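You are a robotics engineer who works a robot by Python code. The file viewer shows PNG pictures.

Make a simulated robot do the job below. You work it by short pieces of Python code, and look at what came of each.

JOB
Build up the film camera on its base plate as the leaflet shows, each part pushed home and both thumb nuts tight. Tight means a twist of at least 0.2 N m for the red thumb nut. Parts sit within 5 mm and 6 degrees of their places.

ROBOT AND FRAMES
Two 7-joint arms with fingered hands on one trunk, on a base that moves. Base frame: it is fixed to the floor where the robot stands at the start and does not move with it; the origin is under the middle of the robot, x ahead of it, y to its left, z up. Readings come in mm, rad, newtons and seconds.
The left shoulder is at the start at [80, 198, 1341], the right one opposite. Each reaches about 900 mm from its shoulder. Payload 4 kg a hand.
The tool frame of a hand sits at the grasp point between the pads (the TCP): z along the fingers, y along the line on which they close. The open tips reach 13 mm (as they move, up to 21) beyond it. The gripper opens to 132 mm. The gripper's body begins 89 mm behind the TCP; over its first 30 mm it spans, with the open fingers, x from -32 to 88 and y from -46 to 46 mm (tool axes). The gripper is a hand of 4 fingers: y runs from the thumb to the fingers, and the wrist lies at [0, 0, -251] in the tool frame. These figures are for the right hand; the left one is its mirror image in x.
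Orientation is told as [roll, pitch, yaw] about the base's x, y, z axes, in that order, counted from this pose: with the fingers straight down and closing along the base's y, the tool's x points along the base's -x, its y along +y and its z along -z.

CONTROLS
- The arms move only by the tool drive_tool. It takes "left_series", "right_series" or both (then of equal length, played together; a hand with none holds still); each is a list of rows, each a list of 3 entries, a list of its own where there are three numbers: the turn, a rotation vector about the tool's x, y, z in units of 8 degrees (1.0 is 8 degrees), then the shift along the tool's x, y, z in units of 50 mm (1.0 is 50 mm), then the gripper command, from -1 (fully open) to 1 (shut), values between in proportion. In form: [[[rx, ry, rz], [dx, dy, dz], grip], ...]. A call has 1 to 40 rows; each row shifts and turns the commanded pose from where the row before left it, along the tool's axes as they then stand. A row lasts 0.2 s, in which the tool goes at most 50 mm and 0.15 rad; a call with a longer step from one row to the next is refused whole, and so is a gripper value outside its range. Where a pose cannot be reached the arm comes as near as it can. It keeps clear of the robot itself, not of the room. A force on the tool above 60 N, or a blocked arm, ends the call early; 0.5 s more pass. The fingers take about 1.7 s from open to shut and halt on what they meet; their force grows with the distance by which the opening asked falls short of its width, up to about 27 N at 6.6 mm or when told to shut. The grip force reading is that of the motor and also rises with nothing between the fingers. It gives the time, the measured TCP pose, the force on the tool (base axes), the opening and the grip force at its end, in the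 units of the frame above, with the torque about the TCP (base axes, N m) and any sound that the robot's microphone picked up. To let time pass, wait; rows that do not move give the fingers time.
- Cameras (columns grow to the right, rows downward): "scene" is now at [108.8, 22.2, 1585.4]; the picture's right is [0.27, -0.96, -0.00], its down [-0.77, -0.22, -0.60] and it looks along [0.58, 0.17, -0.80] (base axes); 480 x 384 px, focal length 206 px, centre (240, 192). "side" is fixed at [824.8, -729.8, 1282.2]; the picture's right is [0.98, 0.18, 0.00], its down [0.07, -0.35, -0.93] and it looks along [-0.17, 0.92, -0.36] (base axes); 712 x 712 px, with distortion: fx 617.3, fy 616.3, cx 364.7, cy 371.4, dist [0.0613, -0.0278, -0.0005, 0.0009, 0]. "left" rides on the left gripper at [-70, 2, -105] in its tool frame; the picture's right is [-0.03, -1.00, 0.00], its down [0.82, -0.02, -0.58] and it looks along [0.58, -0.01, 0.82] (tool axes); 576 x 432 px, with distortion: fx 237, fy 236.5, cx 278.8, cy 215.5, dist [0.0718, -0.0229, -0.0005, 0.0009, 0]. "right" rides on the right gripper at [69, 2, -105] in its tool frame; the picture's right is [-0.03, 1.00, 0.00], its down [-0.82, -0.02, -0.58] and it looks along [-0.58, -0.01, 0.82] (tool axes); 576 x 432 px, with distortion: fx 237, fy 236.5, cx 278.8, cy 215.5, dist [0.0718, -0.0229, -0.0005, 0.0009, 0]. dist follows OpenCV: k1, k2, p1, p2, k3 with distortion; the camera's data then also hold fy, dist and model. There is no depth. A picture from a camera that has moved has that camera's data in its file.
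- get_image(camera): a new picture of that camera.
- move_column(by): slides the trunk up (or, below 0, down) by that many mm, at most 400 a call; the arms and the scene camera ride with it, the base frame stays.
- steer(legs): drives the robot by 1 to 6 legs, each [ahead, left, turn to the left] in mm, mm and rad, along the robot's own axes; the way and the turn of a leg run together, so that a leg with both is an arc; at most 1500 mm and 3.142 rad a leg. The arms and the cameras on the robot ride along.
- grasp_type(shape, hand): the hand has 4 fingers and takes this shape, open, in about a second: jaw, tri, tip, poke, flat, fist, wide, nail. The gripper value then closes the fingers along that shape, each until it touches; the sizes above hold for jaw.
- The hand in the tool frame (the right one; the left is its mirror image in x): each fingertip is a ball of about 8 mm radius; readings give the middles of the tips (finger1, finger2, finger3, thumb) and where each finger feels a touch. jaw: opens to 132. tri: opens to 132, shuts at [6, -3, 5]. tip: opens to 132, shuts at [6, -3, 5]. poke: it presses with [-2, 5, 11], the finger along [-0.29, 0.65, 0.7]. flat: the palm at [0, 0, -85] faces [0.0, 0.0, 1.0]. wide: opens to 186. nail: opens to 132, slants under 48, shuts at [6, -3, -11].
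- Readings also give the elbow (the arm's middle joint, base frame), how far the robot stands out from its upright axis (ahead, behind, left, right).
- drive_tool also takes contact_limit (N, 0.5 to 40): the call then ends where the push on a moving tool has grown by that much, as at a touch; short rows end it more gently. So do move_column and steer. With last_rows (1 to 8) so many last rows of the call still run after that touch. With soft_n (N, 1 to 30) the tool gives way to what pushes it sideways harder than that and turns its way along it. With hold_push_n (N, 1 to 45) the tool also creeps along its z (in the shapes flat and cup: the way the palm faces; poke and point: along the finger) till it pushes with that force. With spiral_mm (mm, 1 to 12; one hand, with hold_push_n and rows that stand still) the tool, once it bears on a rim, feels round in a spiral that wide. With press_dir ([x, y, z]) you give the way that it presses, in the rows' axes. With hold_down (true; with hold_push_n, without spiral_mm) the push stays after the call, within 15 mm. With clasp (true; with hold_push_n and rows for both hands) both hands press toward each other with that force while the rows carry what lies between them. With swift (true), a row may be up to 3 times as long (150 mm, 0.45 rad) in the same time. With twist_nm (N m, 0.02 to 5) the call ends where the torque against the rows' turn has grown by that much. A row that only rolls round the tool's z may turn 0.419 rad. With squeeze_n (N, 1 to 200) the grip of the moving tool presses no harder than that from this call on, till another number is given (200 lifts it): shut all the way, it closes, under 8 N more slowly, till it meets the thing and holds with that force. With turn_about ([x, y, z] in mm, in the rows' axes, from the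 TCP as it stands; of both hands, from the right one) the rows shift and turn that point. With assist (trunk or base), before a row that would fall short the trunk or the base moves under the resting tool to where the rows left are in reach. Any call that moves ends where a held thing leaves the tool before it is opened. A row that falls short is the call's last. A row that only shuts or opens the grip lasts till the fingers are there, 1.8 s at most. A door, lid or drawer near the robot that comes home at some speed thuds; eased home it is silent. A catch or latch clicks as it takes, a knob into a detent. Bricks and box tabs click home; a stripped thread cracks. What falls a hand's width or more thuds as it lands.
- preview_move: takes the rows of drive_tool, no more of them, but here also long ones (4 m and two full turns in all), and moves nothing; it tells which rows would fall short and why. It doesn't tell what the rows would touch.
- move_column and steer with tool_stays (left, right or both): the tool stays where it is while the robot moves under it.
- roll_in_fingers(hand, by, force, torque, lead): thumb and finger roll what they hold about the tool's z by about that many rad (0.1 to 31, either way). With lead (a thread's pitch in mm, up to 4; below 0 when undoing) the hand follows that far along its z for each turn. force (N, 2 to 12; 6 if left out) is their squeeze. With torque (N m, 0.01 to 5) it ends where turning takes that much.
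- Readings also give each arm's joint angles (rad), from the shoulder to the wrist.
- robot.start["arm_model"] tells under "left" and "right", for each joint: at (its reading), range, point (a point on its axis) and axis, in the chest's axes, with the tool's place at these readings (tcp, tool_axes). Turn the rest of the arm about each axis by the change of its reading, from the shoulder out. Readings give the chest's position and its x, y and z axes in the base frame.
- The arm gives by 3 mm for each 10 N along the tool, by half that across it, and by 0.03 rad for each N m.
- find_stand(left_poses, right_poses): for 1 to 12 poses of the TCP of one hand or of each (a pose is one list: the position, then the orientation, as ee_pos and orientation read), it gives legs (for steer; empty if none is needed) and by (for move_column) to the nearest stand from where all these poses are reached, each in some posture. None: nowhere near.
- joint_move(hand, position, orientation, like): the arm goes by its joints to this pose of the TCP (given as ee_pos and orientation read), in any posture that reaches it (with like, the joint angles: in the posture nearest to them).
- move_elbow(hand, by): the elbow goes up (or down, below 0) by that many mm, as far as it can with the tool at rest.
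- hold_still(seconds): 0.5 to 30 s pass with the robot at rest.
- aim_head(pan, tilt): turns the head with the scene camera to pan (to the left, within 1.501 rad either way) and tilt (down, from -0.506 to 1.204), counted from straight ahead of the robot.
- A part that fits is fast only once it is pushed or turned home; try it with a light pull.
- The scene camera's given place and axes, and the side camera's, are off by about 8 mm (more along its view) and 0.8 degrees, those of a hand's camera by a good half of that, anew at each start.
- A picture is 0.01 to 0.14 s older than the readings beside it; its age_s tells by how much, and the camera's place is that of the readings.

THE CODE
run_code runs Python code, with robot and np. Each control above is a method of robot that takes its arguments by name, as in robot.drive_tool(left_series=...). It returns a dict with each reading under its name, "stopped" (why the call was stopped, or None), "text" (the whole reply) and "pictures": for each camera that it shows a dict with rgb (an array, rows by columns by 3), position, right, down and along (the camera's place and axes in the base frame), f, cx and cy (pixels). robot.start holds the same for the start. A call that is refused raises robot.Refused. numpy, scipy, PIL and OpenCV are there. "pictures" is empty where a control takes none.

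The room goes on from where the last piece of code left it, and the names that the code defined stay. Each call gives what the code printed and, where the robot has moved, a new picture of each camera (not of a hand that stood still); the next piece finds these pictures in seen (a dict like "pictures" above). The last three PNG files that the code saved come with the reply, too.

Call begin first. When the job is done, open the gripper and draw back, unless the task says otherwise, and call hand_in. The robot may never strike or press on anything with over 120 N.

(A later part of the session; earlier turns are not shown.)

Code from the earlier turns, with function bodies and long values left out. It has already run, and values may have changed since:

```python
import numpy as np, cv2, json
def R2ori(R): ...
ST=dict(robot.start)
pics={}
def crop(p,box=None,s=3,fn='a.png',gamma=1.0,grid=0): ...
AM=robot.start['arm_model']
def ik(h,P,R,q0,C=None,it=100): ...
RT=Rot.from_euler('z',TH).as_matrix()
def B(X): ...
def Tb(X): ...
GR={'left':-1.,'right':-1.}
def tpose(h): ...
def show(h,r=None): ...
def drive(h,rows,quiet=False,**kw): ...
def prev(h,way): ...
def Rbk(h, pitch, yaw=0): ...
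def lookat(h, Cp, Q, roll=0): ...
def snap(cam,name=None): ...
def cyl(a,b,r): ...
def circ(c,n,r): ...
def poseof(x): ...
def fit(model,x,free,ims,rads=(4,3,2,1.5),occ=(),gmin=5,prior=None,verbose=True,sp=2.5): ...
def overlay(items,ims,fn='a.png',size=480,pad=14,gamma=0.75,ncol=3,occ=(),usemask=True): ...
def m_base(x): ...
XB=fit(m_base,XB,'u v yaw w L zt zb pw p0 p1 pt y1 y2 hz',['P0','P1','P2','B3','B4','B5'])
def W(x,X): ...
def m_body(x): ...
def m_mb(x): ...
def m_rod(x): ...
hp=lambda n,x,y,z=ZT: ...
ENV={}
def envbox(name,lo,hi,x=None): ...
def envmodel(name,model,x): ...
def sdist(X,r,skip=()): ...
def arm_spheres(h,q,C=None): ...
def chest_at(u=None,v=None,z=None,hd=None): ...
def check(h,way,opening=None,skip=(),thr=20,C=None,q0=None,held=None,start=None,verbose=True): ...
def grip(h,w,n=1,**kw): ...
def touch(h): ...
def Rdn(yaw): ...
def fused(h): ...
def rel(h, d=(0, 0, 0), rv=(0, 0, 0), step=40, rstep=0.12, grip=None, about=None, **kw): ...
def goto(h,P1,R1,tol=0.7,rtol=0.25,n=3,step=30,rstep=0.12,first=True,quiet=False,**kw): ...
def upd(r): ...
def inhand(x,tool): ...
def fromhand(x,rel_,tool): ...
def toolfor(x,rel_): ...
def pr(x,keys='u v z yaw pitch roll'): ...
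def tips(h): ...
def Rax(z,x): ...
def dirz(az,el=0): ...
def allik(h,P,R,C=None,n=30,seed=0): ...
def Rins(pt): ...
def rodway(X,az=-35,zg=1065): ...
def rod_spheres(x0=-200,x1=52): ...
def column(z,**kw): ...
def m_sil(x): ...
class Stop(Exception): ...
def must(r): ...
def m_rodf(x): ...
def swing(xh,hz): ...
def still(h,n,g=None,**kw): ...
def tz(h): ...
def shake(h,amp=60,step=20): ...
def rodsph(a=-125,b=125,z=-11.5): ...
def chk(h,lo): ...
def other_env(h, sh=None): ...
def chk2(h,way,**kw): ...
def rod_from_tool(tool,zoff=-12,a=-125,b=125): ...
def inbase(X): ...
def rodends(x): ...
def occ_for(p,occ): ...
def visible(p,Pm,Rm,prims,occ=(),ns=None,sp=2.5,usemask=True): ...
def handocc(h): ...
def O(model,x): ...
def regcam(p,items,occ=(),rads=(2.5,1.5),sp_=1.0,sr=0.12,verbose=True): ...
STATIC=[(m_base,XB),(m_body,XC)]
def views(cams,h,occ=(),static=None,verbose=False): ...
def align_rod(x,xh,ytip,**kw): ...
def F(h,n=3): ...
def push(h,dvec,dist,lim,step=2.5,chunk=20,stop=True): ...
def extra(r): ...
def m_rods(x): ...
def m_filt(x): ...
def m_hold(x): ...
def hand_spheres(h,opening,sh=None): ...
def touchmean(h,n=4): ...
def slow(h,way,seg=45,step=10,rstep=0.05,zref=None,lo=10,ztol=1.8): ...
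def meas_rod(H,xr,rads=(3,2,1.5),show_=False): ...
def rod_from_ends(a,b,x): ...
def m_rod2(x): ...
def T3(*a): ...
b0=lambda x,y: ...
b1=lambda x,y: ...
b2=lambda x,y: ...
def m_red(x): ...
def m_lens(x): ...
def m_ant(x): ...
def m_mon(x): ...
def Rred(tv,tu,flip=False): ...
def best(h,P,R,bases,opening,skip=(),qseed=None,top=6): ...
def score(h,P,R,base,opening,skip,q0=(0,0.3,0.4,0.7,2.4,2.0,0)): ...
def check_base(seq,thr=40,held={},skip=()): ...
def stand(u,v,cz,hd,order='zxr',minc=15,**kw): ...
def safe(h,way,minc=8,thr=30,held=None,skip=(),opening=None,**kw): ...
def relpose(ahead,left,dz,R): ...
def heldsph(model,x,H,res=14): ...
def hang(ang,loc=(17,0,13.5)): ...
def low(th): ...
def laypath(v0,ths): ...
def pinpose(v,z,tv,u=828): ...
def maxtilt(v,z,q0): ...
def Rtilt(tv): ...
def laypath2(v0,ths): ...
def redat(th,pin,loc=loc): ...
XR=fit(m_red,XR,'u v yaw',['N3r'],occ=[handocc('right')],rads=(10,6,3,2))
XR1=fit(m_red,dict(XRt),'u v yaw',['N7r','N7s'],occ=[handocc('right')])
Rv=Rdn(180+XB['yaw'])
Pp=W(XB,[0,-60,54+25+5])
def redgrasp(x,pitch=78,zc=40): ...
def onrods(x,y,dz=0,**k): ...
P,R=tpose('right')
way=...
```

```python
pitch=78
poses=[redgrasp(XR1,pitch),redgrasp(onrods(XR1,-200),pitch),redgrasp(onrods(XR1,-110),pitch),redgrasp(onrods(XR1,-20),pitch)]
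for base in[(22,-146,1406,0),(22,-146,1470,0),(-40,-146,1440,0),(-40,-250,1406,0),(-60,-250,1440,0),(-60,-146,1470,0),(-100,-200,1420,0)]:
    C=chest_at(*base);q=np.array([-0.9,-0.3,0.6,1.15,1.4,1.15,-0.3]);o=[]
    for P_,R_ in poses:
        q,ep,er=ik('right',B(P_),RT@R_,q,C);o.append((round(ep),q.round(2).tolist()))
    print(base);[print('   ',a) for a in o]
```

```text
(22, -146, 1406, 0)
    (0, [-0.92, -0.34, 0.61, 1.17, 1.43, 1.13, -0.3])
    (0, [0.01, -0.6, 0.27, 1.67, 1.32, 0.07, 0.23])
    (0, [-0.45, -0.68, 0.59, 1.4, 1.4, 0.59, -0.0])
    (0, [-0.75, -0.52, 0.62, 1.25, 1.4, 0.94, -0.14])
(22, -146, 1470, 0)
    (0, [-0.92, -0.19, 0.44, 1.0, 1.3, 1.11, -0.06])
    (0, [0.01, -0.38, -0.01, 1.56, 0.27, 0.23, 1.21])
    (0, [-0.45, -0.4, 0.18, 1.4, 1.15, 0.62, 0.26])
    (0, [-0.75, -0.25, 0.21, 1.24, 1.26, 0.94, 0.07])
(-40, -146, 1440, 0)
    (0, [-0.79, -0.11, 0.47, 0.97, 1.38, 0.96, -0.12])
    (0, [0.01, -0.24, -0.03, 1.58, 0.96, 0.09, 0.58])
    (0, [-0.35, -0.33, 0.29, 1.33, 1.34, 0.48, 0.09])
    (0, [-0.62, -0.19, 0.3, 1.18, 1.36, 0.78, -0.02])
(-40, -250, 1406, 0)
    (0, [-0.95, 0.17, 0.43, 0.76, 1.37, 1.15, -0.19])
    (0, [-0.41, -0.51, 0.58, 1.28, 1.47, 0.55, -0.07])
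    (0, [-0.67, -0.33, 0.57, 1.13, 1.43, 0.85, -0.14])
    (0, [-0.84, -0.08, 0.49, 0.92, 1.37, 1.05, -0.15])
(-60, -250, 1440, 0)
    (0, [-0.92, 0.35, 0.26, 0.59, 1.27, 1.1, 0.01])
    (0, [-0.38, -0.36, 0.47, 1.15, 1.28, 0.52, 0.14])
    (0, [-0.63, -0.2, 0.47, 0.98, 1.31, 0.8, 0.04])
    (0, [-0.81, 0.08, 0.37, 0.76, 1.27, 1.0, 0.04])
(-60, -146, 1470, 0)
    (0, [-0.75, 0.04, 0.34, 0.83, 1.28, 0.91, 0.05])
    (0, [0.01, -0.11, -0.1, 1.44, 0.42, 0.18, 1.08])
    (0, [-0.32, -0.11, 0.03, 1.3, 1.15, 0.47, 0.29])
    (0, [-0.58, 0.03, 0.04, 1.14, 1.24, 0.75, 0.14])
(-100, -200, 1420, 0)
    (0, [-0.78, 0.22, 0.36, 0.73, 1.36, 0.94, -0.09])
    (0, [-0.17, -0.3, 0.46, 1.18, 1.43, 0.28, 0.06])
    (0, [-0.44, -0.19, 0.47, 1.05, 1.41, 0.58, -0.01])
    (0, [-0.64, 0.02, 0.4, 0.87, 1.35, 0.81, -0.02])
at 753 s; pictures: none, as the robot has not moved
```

```python
P,R=tpose('right');safe('right',[(P+[0,0,90],R)],minc=0,quiet=True)
stand(-40,-250,1406,0,'x')
grip('right',50,n=1,quiet=True)
Pg,Rg=redgrasp(XR1,78);P,R=tpose('right')
safe('right',[(Pg-Rg[:,2]*90+[0,-40,20],Rg),(Pg-Rg[:,2]*50,Rg)],step=30)
goto('right',Pg-Rg[:,2]*40,Rg)
ims,oc=views(['right','side'],'right',occ=[O(m_red,XR1)],verbose=True)
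XR1=fit(m_red,XR1,'u v yaw',ims,occ=oc[:1]);overlay([(m_red,XR1),(m_base,XB)],ims,size=600,occ=oc[:1])
```

```text
check right IKfail [] near {'rods': (19, 0, 'finger')} q_end [-0.23  0.15  1.19  0.5   2.28  2.33 -2.12]
base check {}
stand (array([ -40.58, -252.98,    0.  ]), np.float64(0.11459155902616475)) 1406.0
check right IKfail [] near {} q_end [-1.05  0.03  0.52  0.86  1.37  1.29 -0.29]
right T-pos [492.21 -97.63 979.2 ] ori [  1.09  78.27 177.57] F [ 0.1  -0.03  0.8 ] M [ 0.   -0.02  0.  ] open 49.7 gf 0.2 q [-1.06  0.03  0.52  0.87  1.36  1.3  -0.29] 
right at [502.09 -99.54 978.09] err [ 0.36 -0.41 -0.43] [-0.17  0.04 -0.07] F [-0.18 -0.26 -0.1 ] q [-1.03  0.05  0.51  0.85  1.37  1.26 -0.27] chestz 1405.7
reg right [-0.12  0.29 -0.92 -0.02 -0.01 -0.13] 719
reg side [ 0.   -0.39  0.18 -0.02  0.09 -0.07] 1055
u=602.0(0.2) v=-105.7(0.2) yaw=-3.2(0.2) | n,med: [(206, 0.49), (355, 0.34)]
at 763 s; pictures: scene, right, left, side, a.png
```

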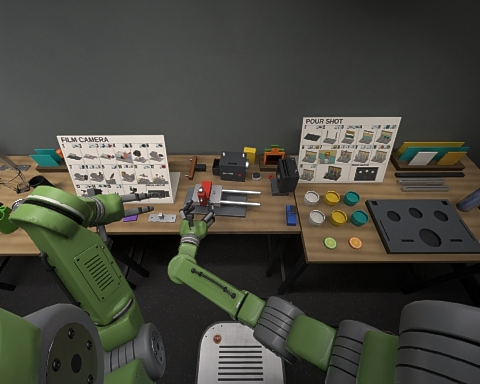

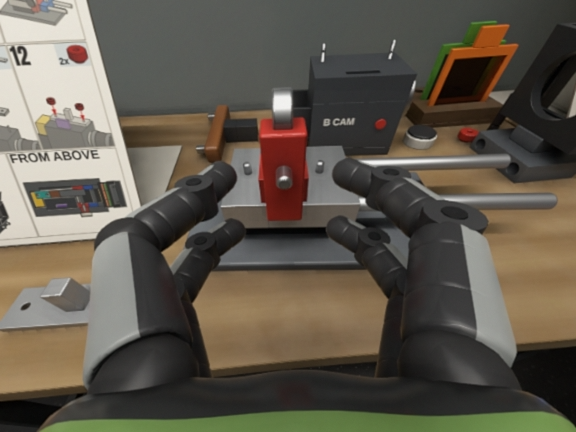

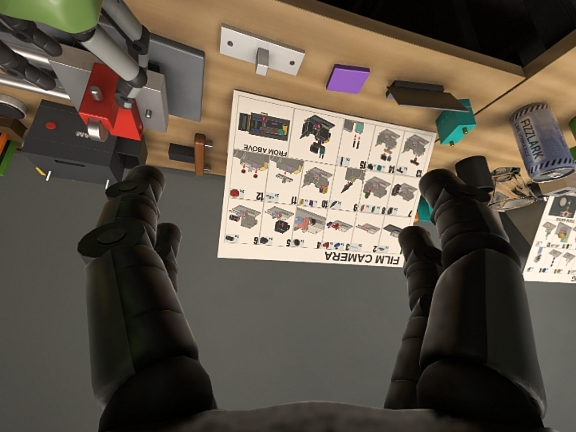

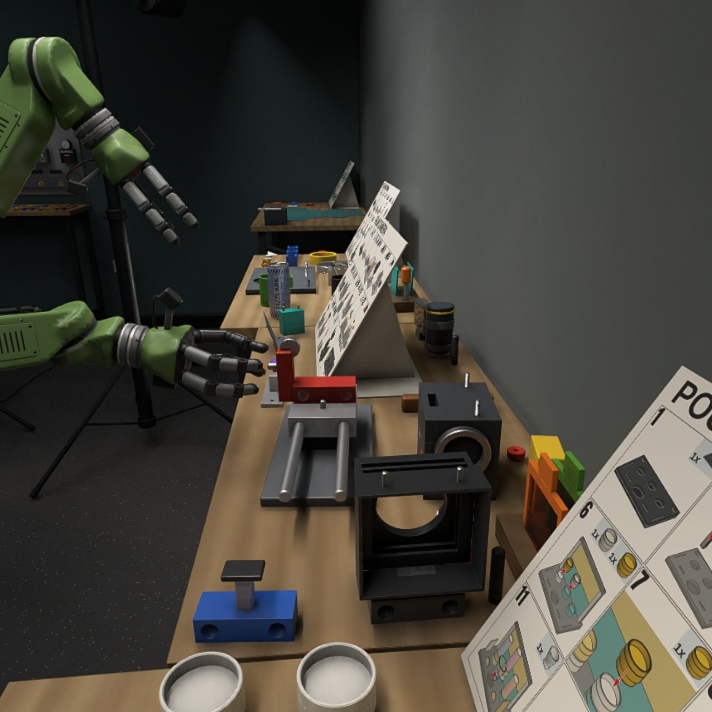

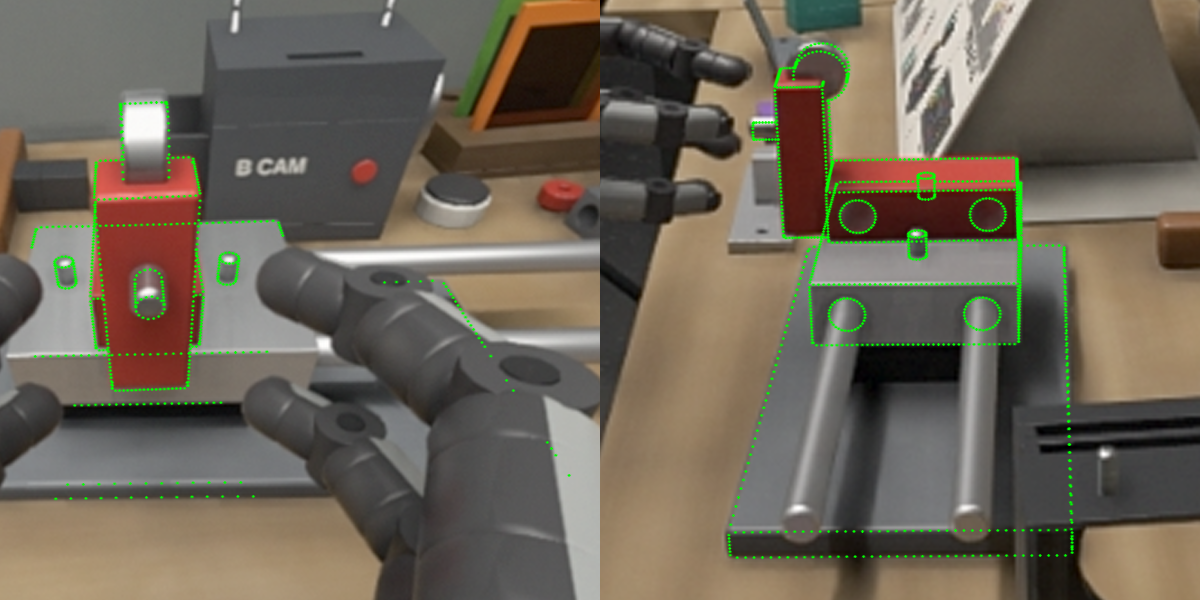

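```python
Pg,Rg=redgrasp(XR1,78)
goto('right',Pg,Rg,step=8,contact_limit=5)
grip('right',36,n=2,quiet=True);grip('right',None,n=1,squeeze_n=24);print(touchmean('right'));print(F('right'))
must(rel('right',[0,0,22],step=5,quiet=True));print(F('right'),tz('right'))
ims,oc=views(['right','side'],'right',occ=[O(m_red,dict(XR1,z=XR1['z']+22))],verbose=True)
x=fit(m_red,dict(XR1,z=XR1['z']+22),'u v z yaw pitch roll',ims,occ=oc[:1]);overlay([(m_red,x),(m_base,XB)],ims,size=600,occ=oc[:1])
HR=inhand(x,fused('right'));hs=heldsph(m_red,XR,HR);Pm,Rm=poseof(x);Pt,Rt=tpose('right');print((np.array(ST['right_fingertips'])@Rt.T+Pt-Pm)@Rm)
```

```text
right at [ 542.05 -102.34  969.78] err [ 0.17 -0.09 -0.44] [-0.25  0.01  0.15] F [-1.54  0.44 -0.6 ] q [-0.95  0.16  0.43  0.76  1.37  1.15 -0.19] chestz 1405.7
right T-pos [ 541.46 -102.12  969.6 ] ori [ -1.03  78.04 175.79] F [0.85 2.25 0.1 ] M [-0.02 -0.    0.04] open 24.5 gf 23.6 q [-0.95  0.16  0.43  0.76  1.37  1.15 -0.19] 
[[ 17.98  15.2    4.78]
 [-17.73  15.02   4.9 ]
 [-17.9  -12.72   4.02]
 [ 17.95 -12.82   3.88]]
[ 0.61  0.39 -0.06]
[ 0.13  0.17 -3.05] n=4 open 24.0 gf 23.9 touch z [5.0, 4.9, 3.7, 3.8]
reg right [-0.03  0.42 -1.28  0.02  0.02 -0.05] 545
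reg side [ 0.16 -0.59  0.18 -0.01  0.08 -0.05] 1074
u=601.2(0.2) v=-106.2(0.6) z=949.7(0.2) yaw=-3.6(0.4) pitch=0.5(0.2) roll=0.8(0.3) | n,med: [(71, 0.49), (311, 0.25)]
[[-50.74 -18.7   59.11]
 [-57.48 -18.75  23.95]
 [-59.62  17.94  23.42]
 [-51.46  18.11  60.53]]
at 776 s; pictures: scene, right, side, a.png
```

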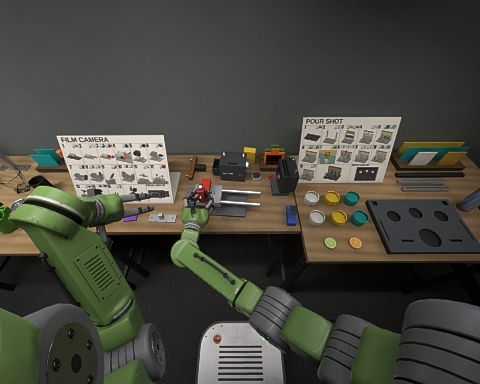

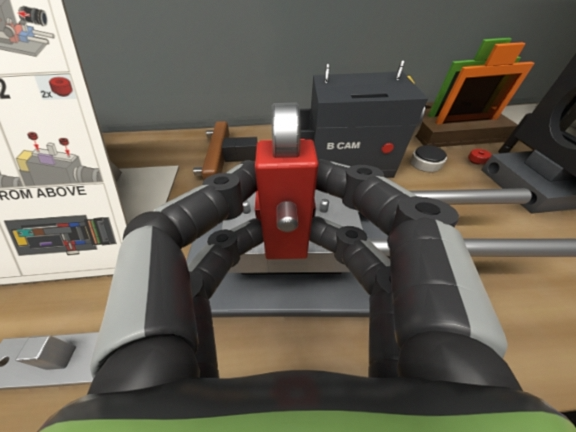

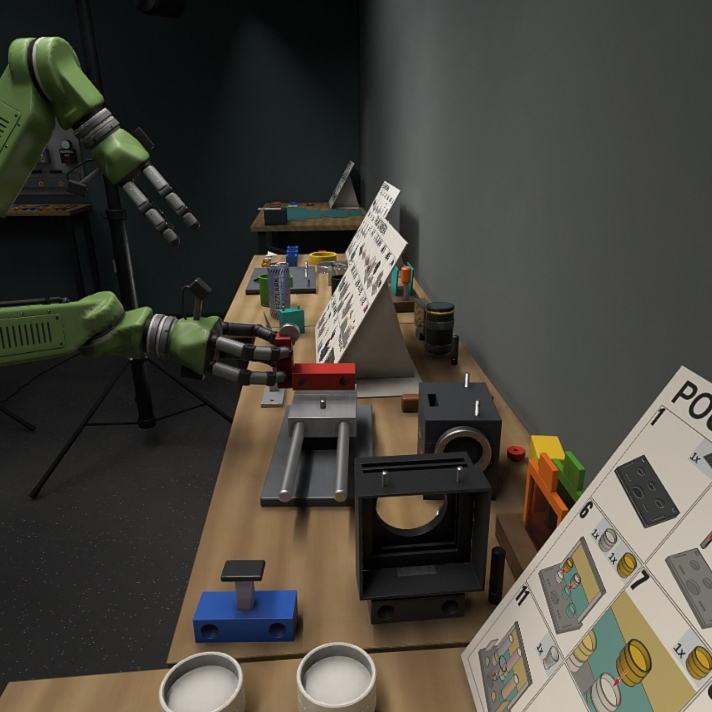

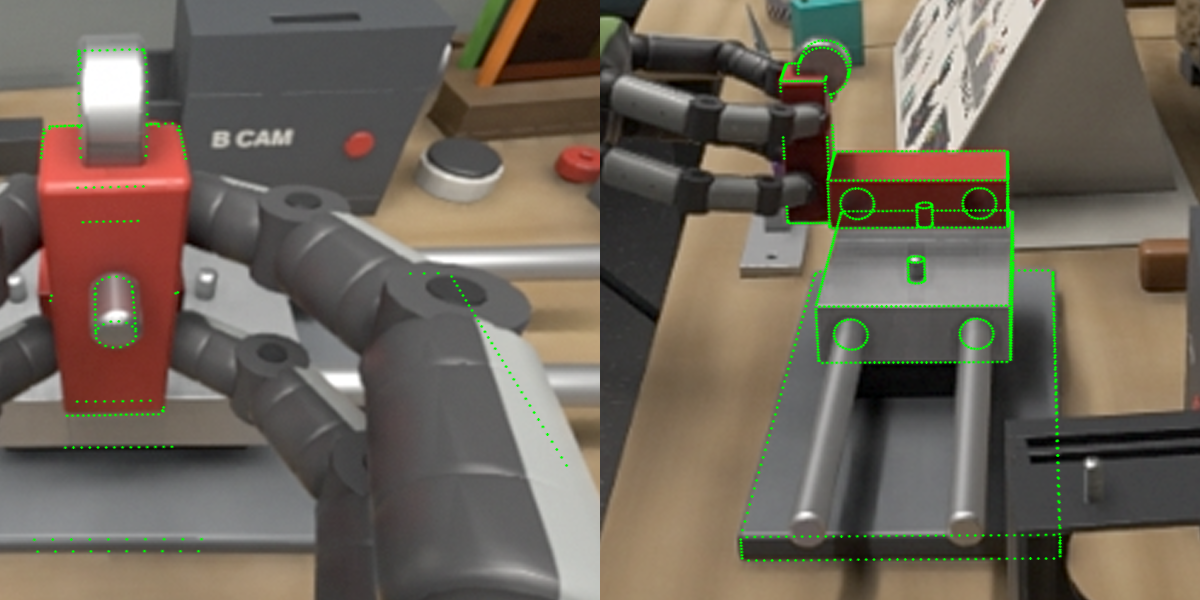

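```python
ENV.pop('red',None)
w1=toolfor(onrods(XR,-198,50),HR);w2=toolfor(onrods(XR,-198,-1.5),HR)
chk2('right',[w1,w2],held=hs,thr=25)
slow('right',[w1,w2],zref=4.4,step=14,seg=70)
goto('right',*w2,first=False)
def measure(model,x0,H,h='right',cams=('right','side'),free='u v z yaw pitch roll',extra_items=(),sh=True,rads=(4,3,2,1.5),prior=None,size=600):
    xg=fromhand(x0,H,fused(h))
    ims,oc=views(list(cams),h,occ=[O(model,xg)],verbose=False)
    oc2=oc[:1]+[O(*it) for it in STATIC]
    x=fit(model,xg,free,ims,occ=oc2,rads=rads,prior=prior or dict(u=3,v=3,z=3,yaw=2,pitch=2,roll=2))
    if sh: overlay([(model,x)]+list(extra_items),ims,size=size,occ=oc[:1])
    return x,ims
x,ims=measure(m_red,XR,HR,extra_items=[(m_rods,XB)]);print('holes',inbase(W(x,[[30,20,13],[-30,20,13]])));print([it[0].__name__ for it in STATIC])
```

```text
check right IKfail [] near {'base': (11, 0, 'held'), 'rods': (9, 1, 'held'), 'mb': (22, 1, 'held')} q_end [-0.41 -0.47  0.52  1.32  1.47  0.54 -0.09]
wp [ 521.17 -364.68  992.08] n=4 open 24.0 gf 24.0 touch z [5.7, 5.5, 4.3, 4.3]
wp [ 521.17 -364.68  940.58] n=4 open 24.3 gf 23.8 touch z [3.7, 5.4, 4.8, 4.4]
right at [ 521.03 -365.    940.37] err [0.14 0.32 0.21] [ 0.08 -0.01  0.08] F [ 1.02 -0.08 -2.2 ] q [-0.42 -0.48  0.53  1.31  1.46  0.56 -0.08] chestz 1406.1
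u=578.7(0.2) v=-370.0(0.4) z=899.2(0.2) yaw=-4.1(0.3) pitch=0.1(0.2) roll=-0.7(0.3) | n,med: [(78, 0.48), (315, 0.24)]
holes [[  28.92 -178.29   52.41]
 [ -31.08 -178.78   52.56]]
['m_base', 'm_body']
at 784 s; pictures: scene, right, side, a.png
```

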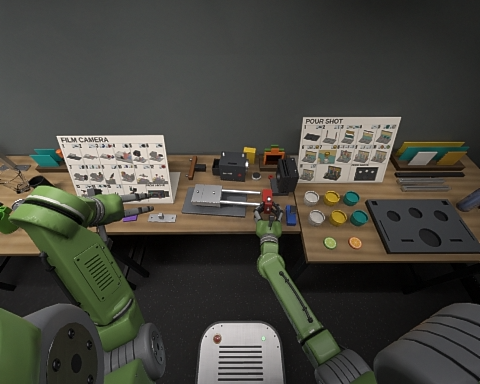

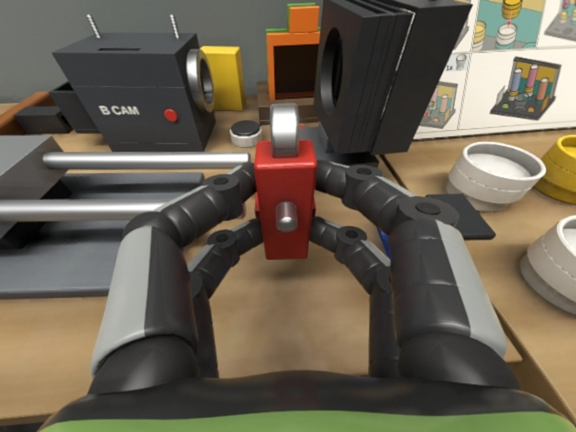

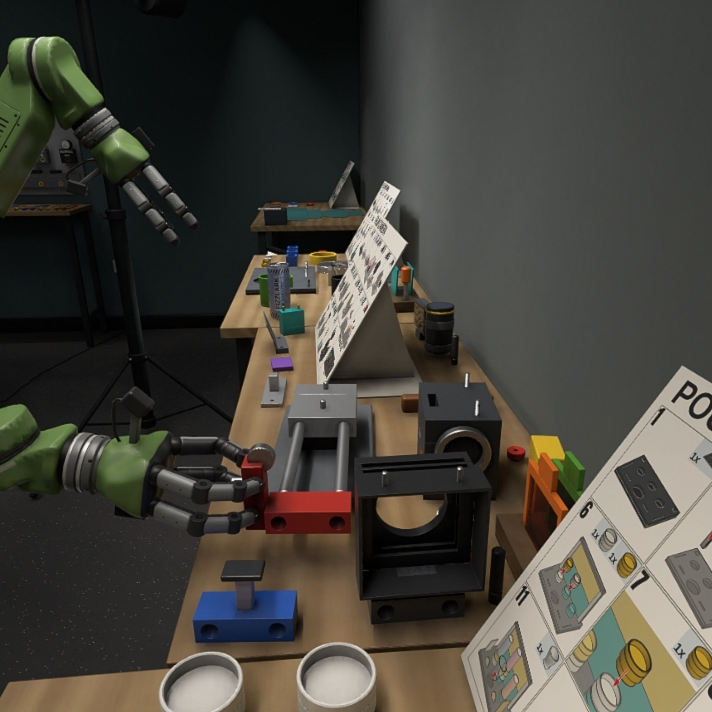

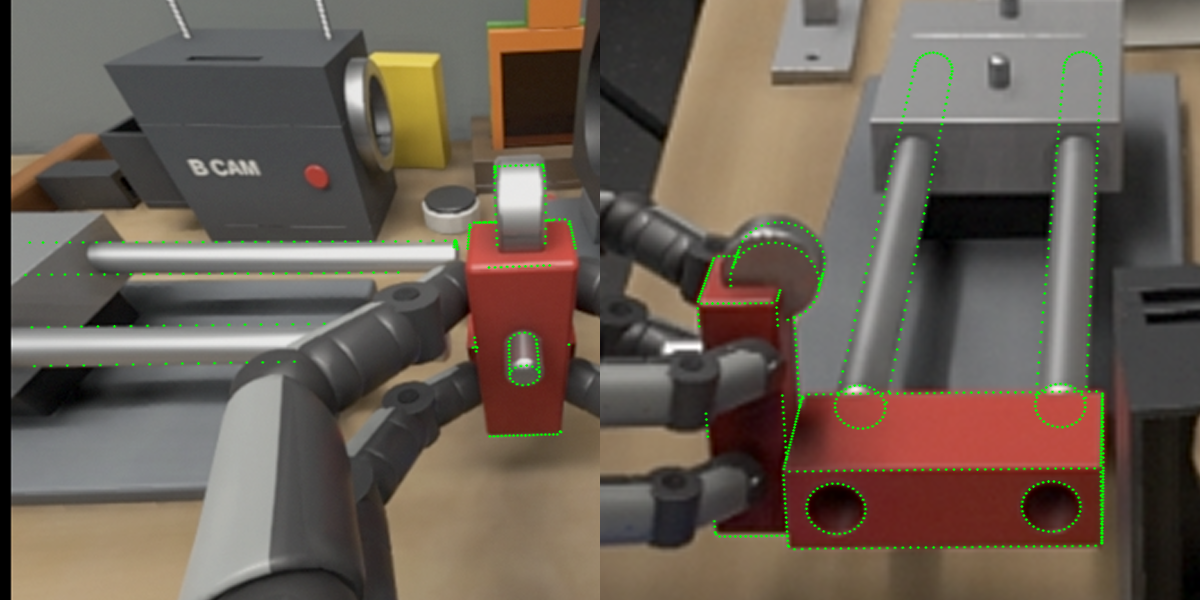

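```python
def m_rodsE(x): return [cyl([30,0,54],[x['xa'],-168.5,x['za']],7.5),cyl([-30,0,54],[x['xb'],-168.5,x['zb_']],7.5)]
XE=dict(XB,xa=30,xb=-30,za=52.5,zb_=52.5)
XE=fit(m_rodsE,XE,'xa xb za zb_',ims,occ=[handocc('right'),O(m_red,x),O(m_base,XB)],rads=(2.5,1.5),prior=dict(xa=2,xb=2,za=1,zb_=1))
ex,ey,ez=poseof(XB)[1].T
hc=inbase(W(x,[0,20,13]));dx=(XE['xa']+XE['xb'])/2-hc[0];print(dx)
P,R=fused('right');goto('right',P+ex*dx+ey*4,R,step=3,tol=0.4)
x,ims=measure(m_red,XR,HR,sh=False);print('holes',inbase(W(x,[[30,20,13],[-30,20,13]])))
print(F('right'));push('right',ey,20,3,step=1.5,chunk=10)
```

```text
xa=30.3(0.5) xb=-29.0(0.6) za=53.3(0.4) zb_=51.2(0.6) | n,med: [(119, 0.18), (159, 0.5)]
1.7724827755483306
right at [ 523.97 -362.39  938.34] err [-0.85  1.23  2.03] [-0.02 -0.03  0.02] F [ 0.55 -0.26 -2.  ] q [-0.42 -0.46  0.52  1.3   1.46  0.56 -0.08] chestz 1406.1
u=581.9(0.2) v=-367.1(0.4) z=898.6(0.2) yaw=-4.2(0.3) pitch=-0.0(0.2) roll=-0.6(0.3) | n,med: [(82, 0.47), (312, 0.28)]
holes [[  31.94 -175.3    51.9 ]
 [ -28.06 -175.67   51.89]]
[-0.2  -0.33 -2.79]
  adv 5.1 F [-0.21 -1.03 -2.45] M [-0.04  0.11 -0.06] open 24.3 STOP stopped in row 7 (right hand): the force on the tool changed
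at 793 s; pictures: scene, right, side
```

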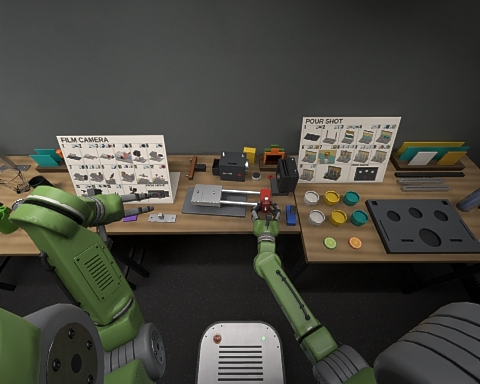

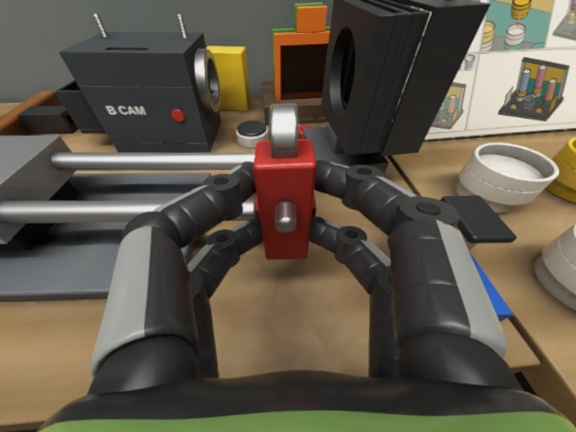

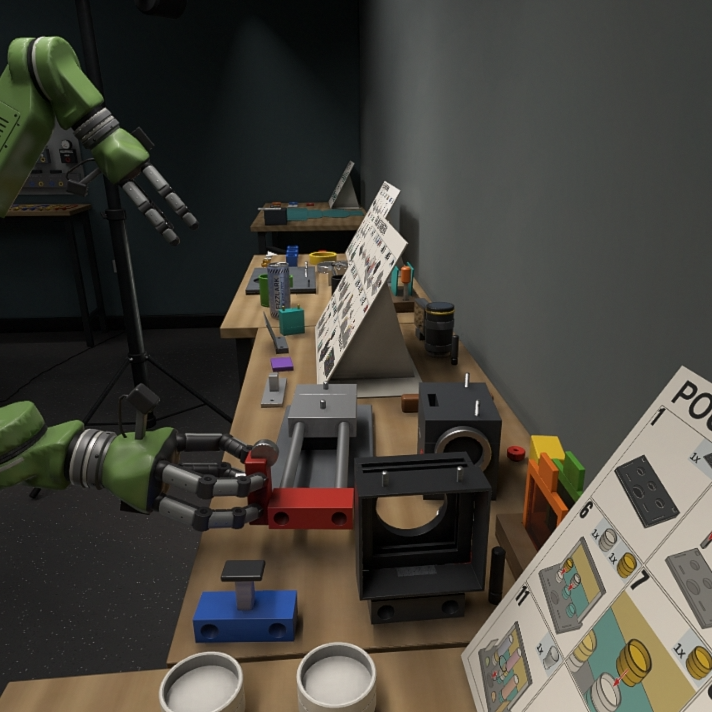

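```python
def holes(x,w=20): return inbase(W(x,[[30,w,13],[-30,w,13]]))
x,ims=measure(m_red,XR,HR,extra_items=[(m_rodsE,XE)]);print('holes',holes(x));print(inbase(fused('right')[0]))
```

```text
u=581.7(0.2) v=-362.4(0.4) z=899.2(0.2) yaw=-5.5(0.3) pitch=-0.2(0.2) roll=-1.2(0.3) | n,med: [(77, 0.64), (318, 0.21)]
holes [[  31.76 -171.1    52.41]
 [ -28.23 -170.18   52.22]]
[ -57.28 -189.26   79.76]
at 793 s; pictures: a.png
```

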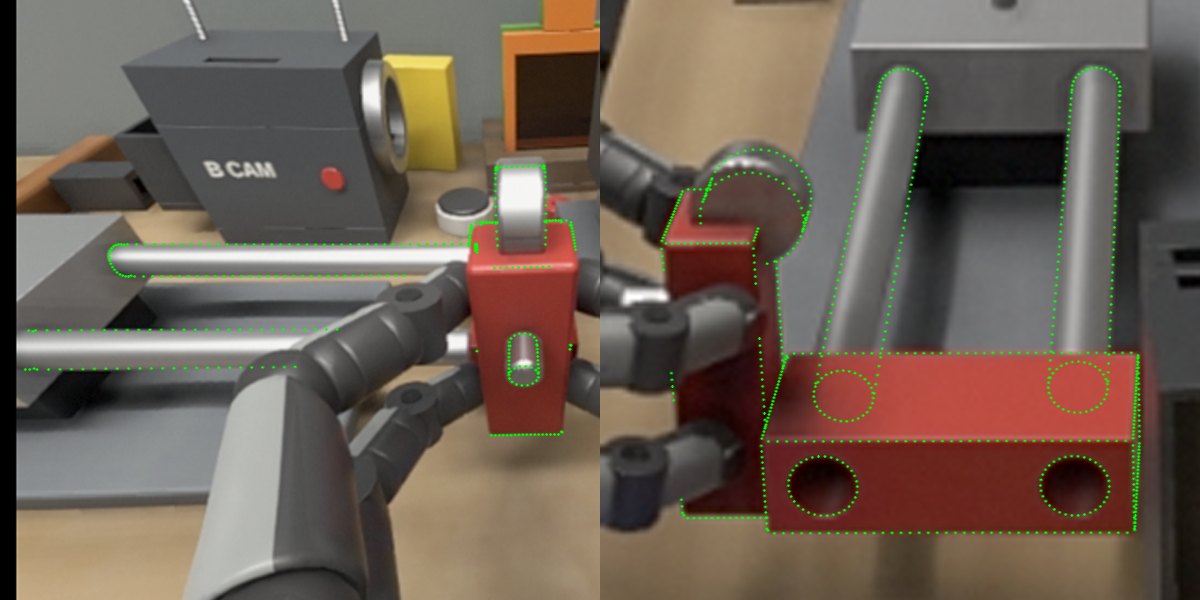

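```python
rel('right',-ex*1.6+ez*0.3,quiet=True);print(F('right'),inbase(fused('right')[0]))
x,ims=measure(m_red,XR,HR,sh=False);print('holes',holes(x))
ok=push('right',ey,12,3.5,step=1.5,chunk=6)
x,ims=measure(m_red,XR,HR,extra_items=[(m_rodsE,XE)]);print('holes',holes(x));print(inbase(fused('right')[0]))
```

```text
[ 0.33 -2.97 -2.94] [ -58.7  -189.77   80.75]
u=580.5(0.2) v=-362.3(0.4) z=900.2(0.2) yaw=-5.8(0.3) pitch=-0.3(0.2) roll=-1.0(0.3) | n,med: [(79, 0.59), (315, 0.29)]
holes [[  30.65 -171.27   53.52]
 [ -29.34 -170.     53.24]]
  adv 0.2 F [ 0.12 -3.5  -2.83] M [-0.08  0.09 -0.04] open 24.0 STOP stopped in row 4 (right hand): the force on the tool changed
u=580.6(0.2) v=-362.3(0.4) z=900.3(0.2) yaw=-6.1(0.3) pitch=-0.4(0.2) roll=-1.0(0.3) | n,med: [(76, 0.5), (316, 0.27)]
holes [[  30.8  -171.45   53.59]
 [ -29.18 -169.89   53.19]]
[ -58.47 -188.96   80.86]
at 796 s; pictures: scene, side, a.png
```

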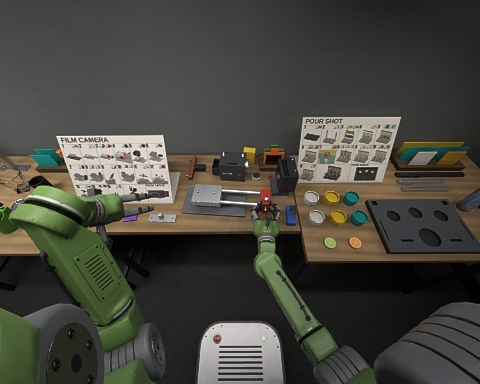

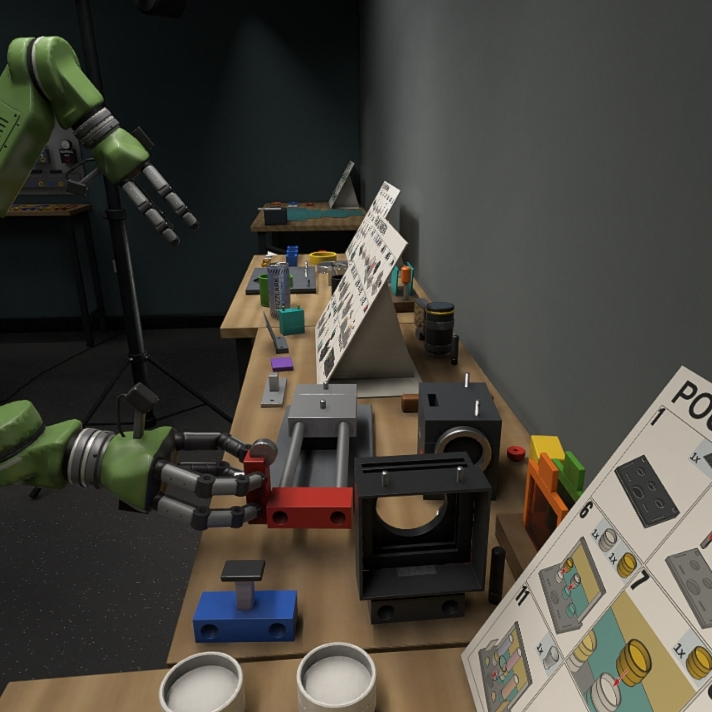

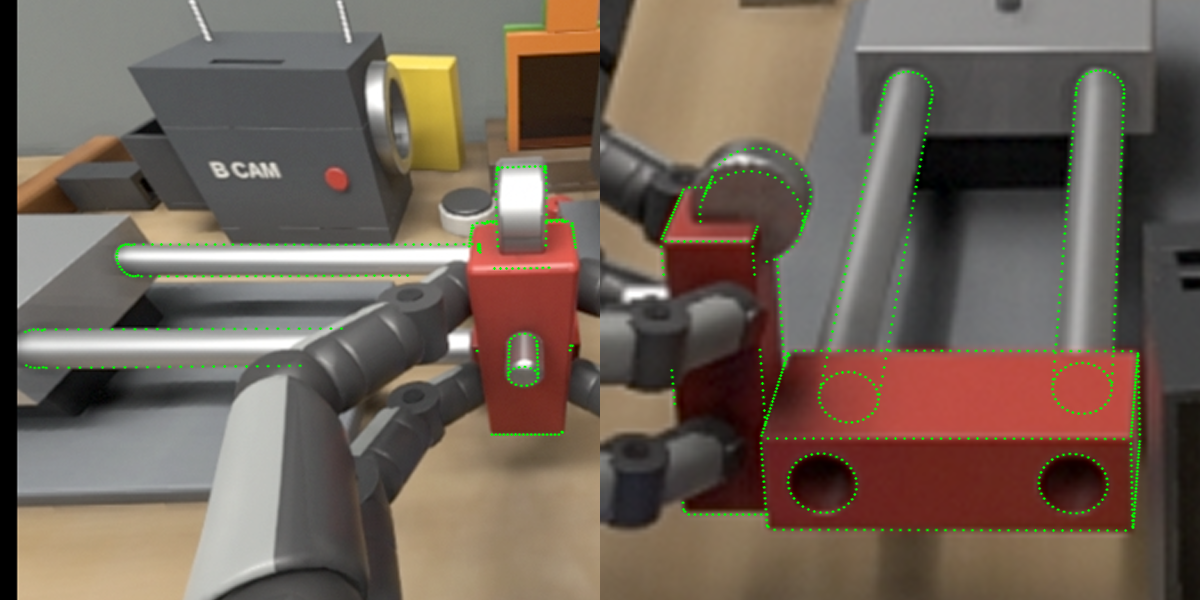

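```python
rel('right',-ey*7,step=3,quiet=True);print(F('right'))
Pl,Rl=lookat('left',W(XB,[-35,-60,165]),W(XB,[-5,-190,30]),0);print(Pl,np.degrees(R2ori(Rl)))
show('left')
for Cp,Q,ro in[([-35,-60,185],[-5,-300,60],0),([-70,-50,170],[0,-250,110],0),([-100,-40,150],[0,-170,130],0),([-100,-40,150],[0,-170,130],30),([-100,-40,150],[0,-170,130],-30)]:
    Pl,Rl=lookat('left',W(XB,Cp),W(XB,Q),ro);print(Pl,np.degrees(R2ori(Rl)),end=' ');chk2('left',[(Pl,Rl)],opening=0,thr=40)
```

```text
[ 0.02 -0.2  -2.6 ]
[ 568.27 -314.09  934.08] [ 15.16   7.37 114.97]
left T-pos [ 383.5    78.99 1156.2 ] ori [  -0.06   35.18 -165.3 ] F [-0.47  0.55  0.8 ] M [-0.03  0.01  0.  ] open 131.7 gf 0.0 q [ 0.45 -0.61  1.1   2.02  2.31  2.44  0.51] 
[ 560.7  -338.63  985.09] [ 17.44  25.46 107.67] check left IKfail [0] near {'hand_right': (8, 0, 'finger')} q_end [-0.29  0.94 -0.31  1.16  2.85  2.23 -0.16]
[ 552.14 -331.69  993.21] [ 18.76  37.09 119.75] check left IKfail [0] near {'hand_right': (7, 0, 'finger')} q_end [-0.25  0.76 -0.37  1.65  2.85  2.34  0.01]
[ 560.07 -307.4   992.03] [ 18.62  46.28 137.44] check left IKfail [0] near {'hand_right': (17, 0, 'finger')} q_end [-0.28  0.57 -0.34  1.97  2.85  2.11  0.44]
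[ 561.07 -306.81  992.44] [-24.27  44.6  102.45] check left IKfail [0] near {'hand_right': (15, 0, 'finger')} q_end [-0.4   0.26 -0.06  1.87  2.85  1.56  0.4 ]
[ 559.06 -308.09  992.25] [ 52.84  32.06 163.33] check left IKfail [0] near {'hand_right': (17, 0, 'finger')} q_end [-0.12  0.68 -0.32  1.82  2.85  2.6   0.41]
at 799 s; pictures: scene, right, side
```

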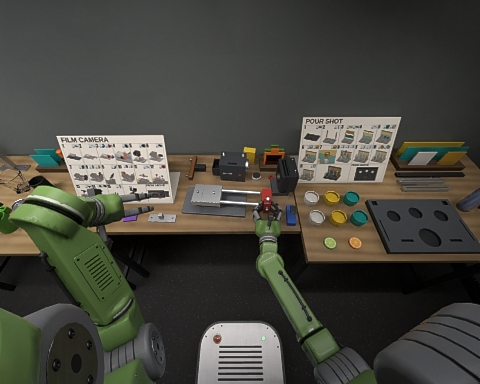

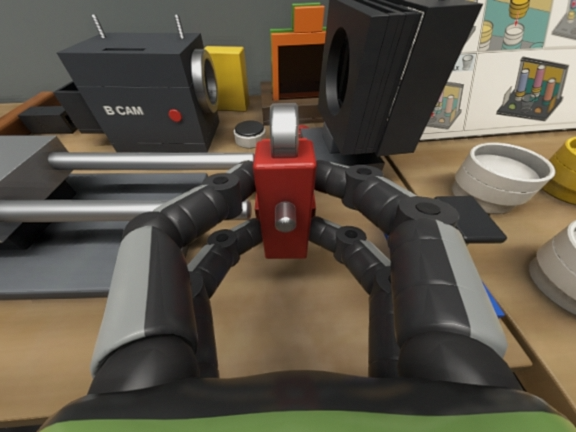

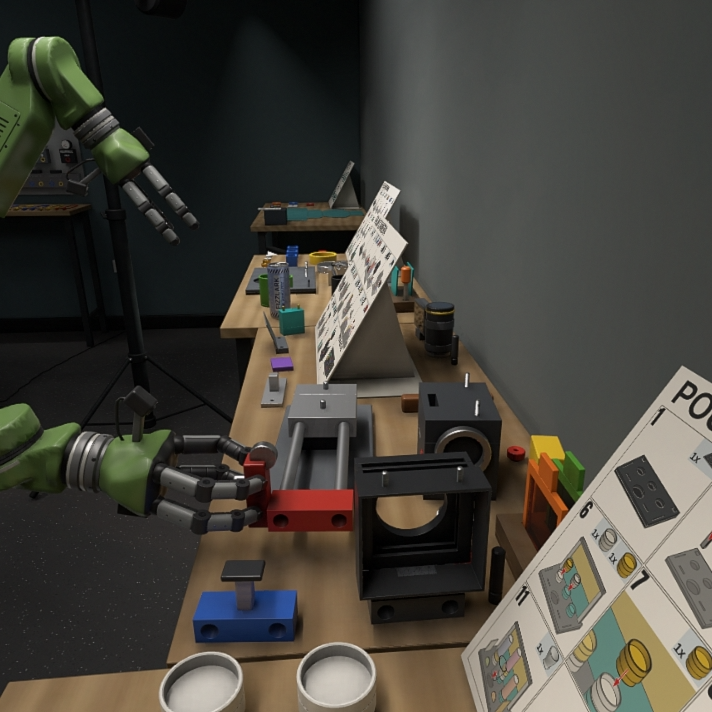

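```python
xc=x;imc=ims
ps=regcam(pics['N7s'],STATIC,[],verbose=True)
def m_ends(x): return [circ([x['xa'],x['ye'],x['za']],[0,1,0],x['re']),circ([x['xb'],x['ye'],x['zb_']],[0,1,0],x['re'])]
yc=holes(xc)[:,1].max();print(yc)
XE2=fit(m_ends,dict(XE,ye=yc,re=7.2,za=52.3,zb_=52.3,xa=30,xb=-30),'xa xb za zb_ re',[ps],rads=(2,1.2),sp=1.0)
overlay([(m_ends,XE2)],[ps],size=1100,pad=8)
crop(imc[0],(200,130,340,270),s=7,fn='b.png')
```

```text
reg side [-0.2  -0.22 -0.01 -0.01  0.06 -0.08] 1136
-169.89139838672156
xa=30.7(0.6) xb=-28.6(0.7) za=52.7(0.5) zb_=52.7(0.5) re=6.4(0.3) | n,med: [(70, 0.17)]
at 799 s; pictures: a.png, b.png
```

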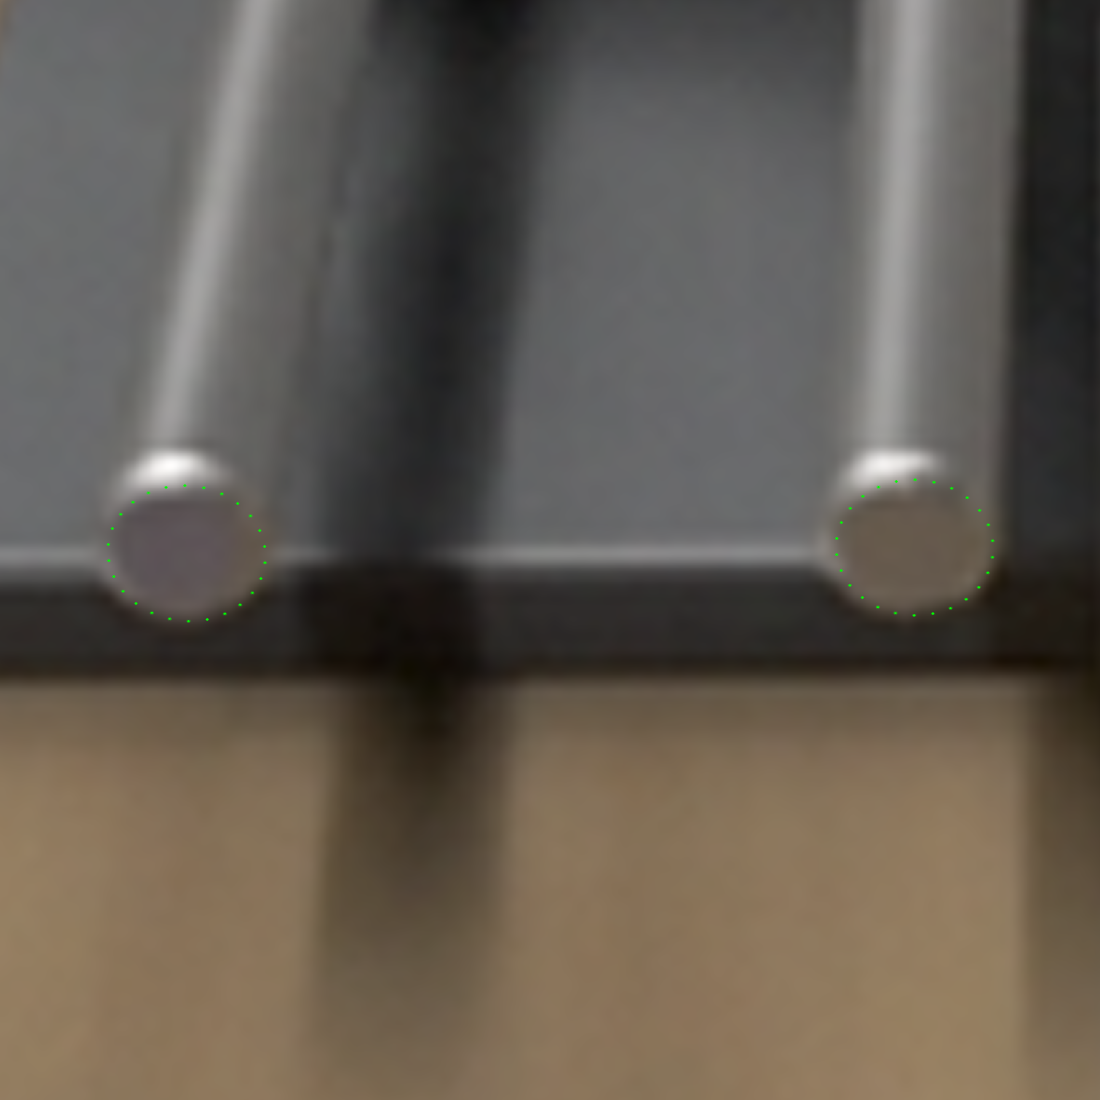

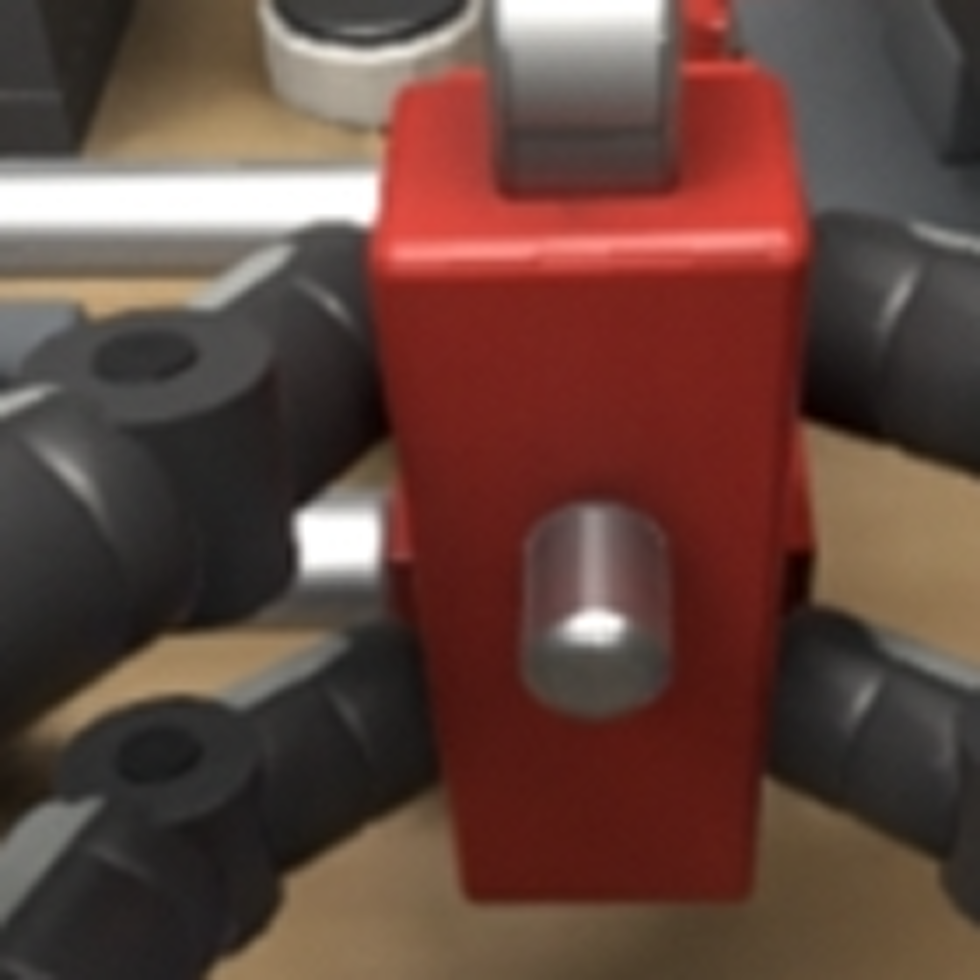

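```python
x,ims=measure(m_red,XR,HR,sh=False);print('holes',holes(x))
def wiggle(h,a,b,rads,axis,n=8,fmax=6,stopdrop=None):
    # circles in the plane (a,b); returns to the centre at the end of each
    P0,R0_=tpose(h)
    for r_ in rads:
        pts=[(a*np.cos(t)+b*np.sin(t))*r_ for t in np.arange(n+1)*2*np.pi/n]+[np.zeros(3)]
        d=np.diff(np.vstack([np.zeros(3)]+pts),axis=0)
        rows=[[[0,0,0],list(map(float,R0_.T@e/50)),GR[h]] for e in d]
        r=drive(h,rows,quiet=True);f=F(h);adv=(tpose(h)[0]-P0)@axis
        print('  wig r=%.1f adv %.1f F'%(r_,adv),f,'M',Tb(ST[h+'_wrist_torque']),r['stopped'] or '')
        if stopdrop is not None and -f@axis<stopdrop: return True
    return False
rel('right',ey*6.5,step=1.5,quiet=True);print(F('right'))
x,ims=measure(m_red,XR,HR,sh=False);print('holes',holes(x))
wiggle('right',ex,ez,[1,2,3],ey,stopdrop=0.8)
x,ims=measure(m_red,XR,HR,sh=False);print('holes',holes(x))
```

```text
u=581.4(0.2) v=-367.0(0.4) z=899.8(0.2) yaw=-5.2(0.3) pitch=-0.7(0.2) roll=-0.8(0.2) | n,med: [(79, 0.35), (314, 0.3)]
holes [[  31.58 -175.67   53.34]
 [ -28.41 -175.05   52.63]]
[ 0.12 -0.15 -2.28]
u=581.7(0.2) v=-361.1(0.4) z=900.1(0.2) yaw=-5.2(0.3) pitch=-0.3(0.2) roll=-0.7(0.2) | n,med: [(85, 0.56), (316, 0.28)]
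holes [[  31.52 -169.78   53.53]
 [ -28.47 -169.14   53.22]]
  wig r=1.0 adv -0.0 F [ 0.3  -0.03 -2.49] M [0.01 0.08 0.01] 
u=581.0(0.2) v=-360.5(0.4) z=898.9(0.2) yaw=-5.4(0.3) pitch=-0.5(0.2) roll=-0.1(0.3) | n,med: [(85, 0.48), (310, 0.23)]
holes [[  30.74 -169.47   52.62]
 [ -29.25 -168.59   52.11]]
at 804 s; pictures: scene, right, side
```

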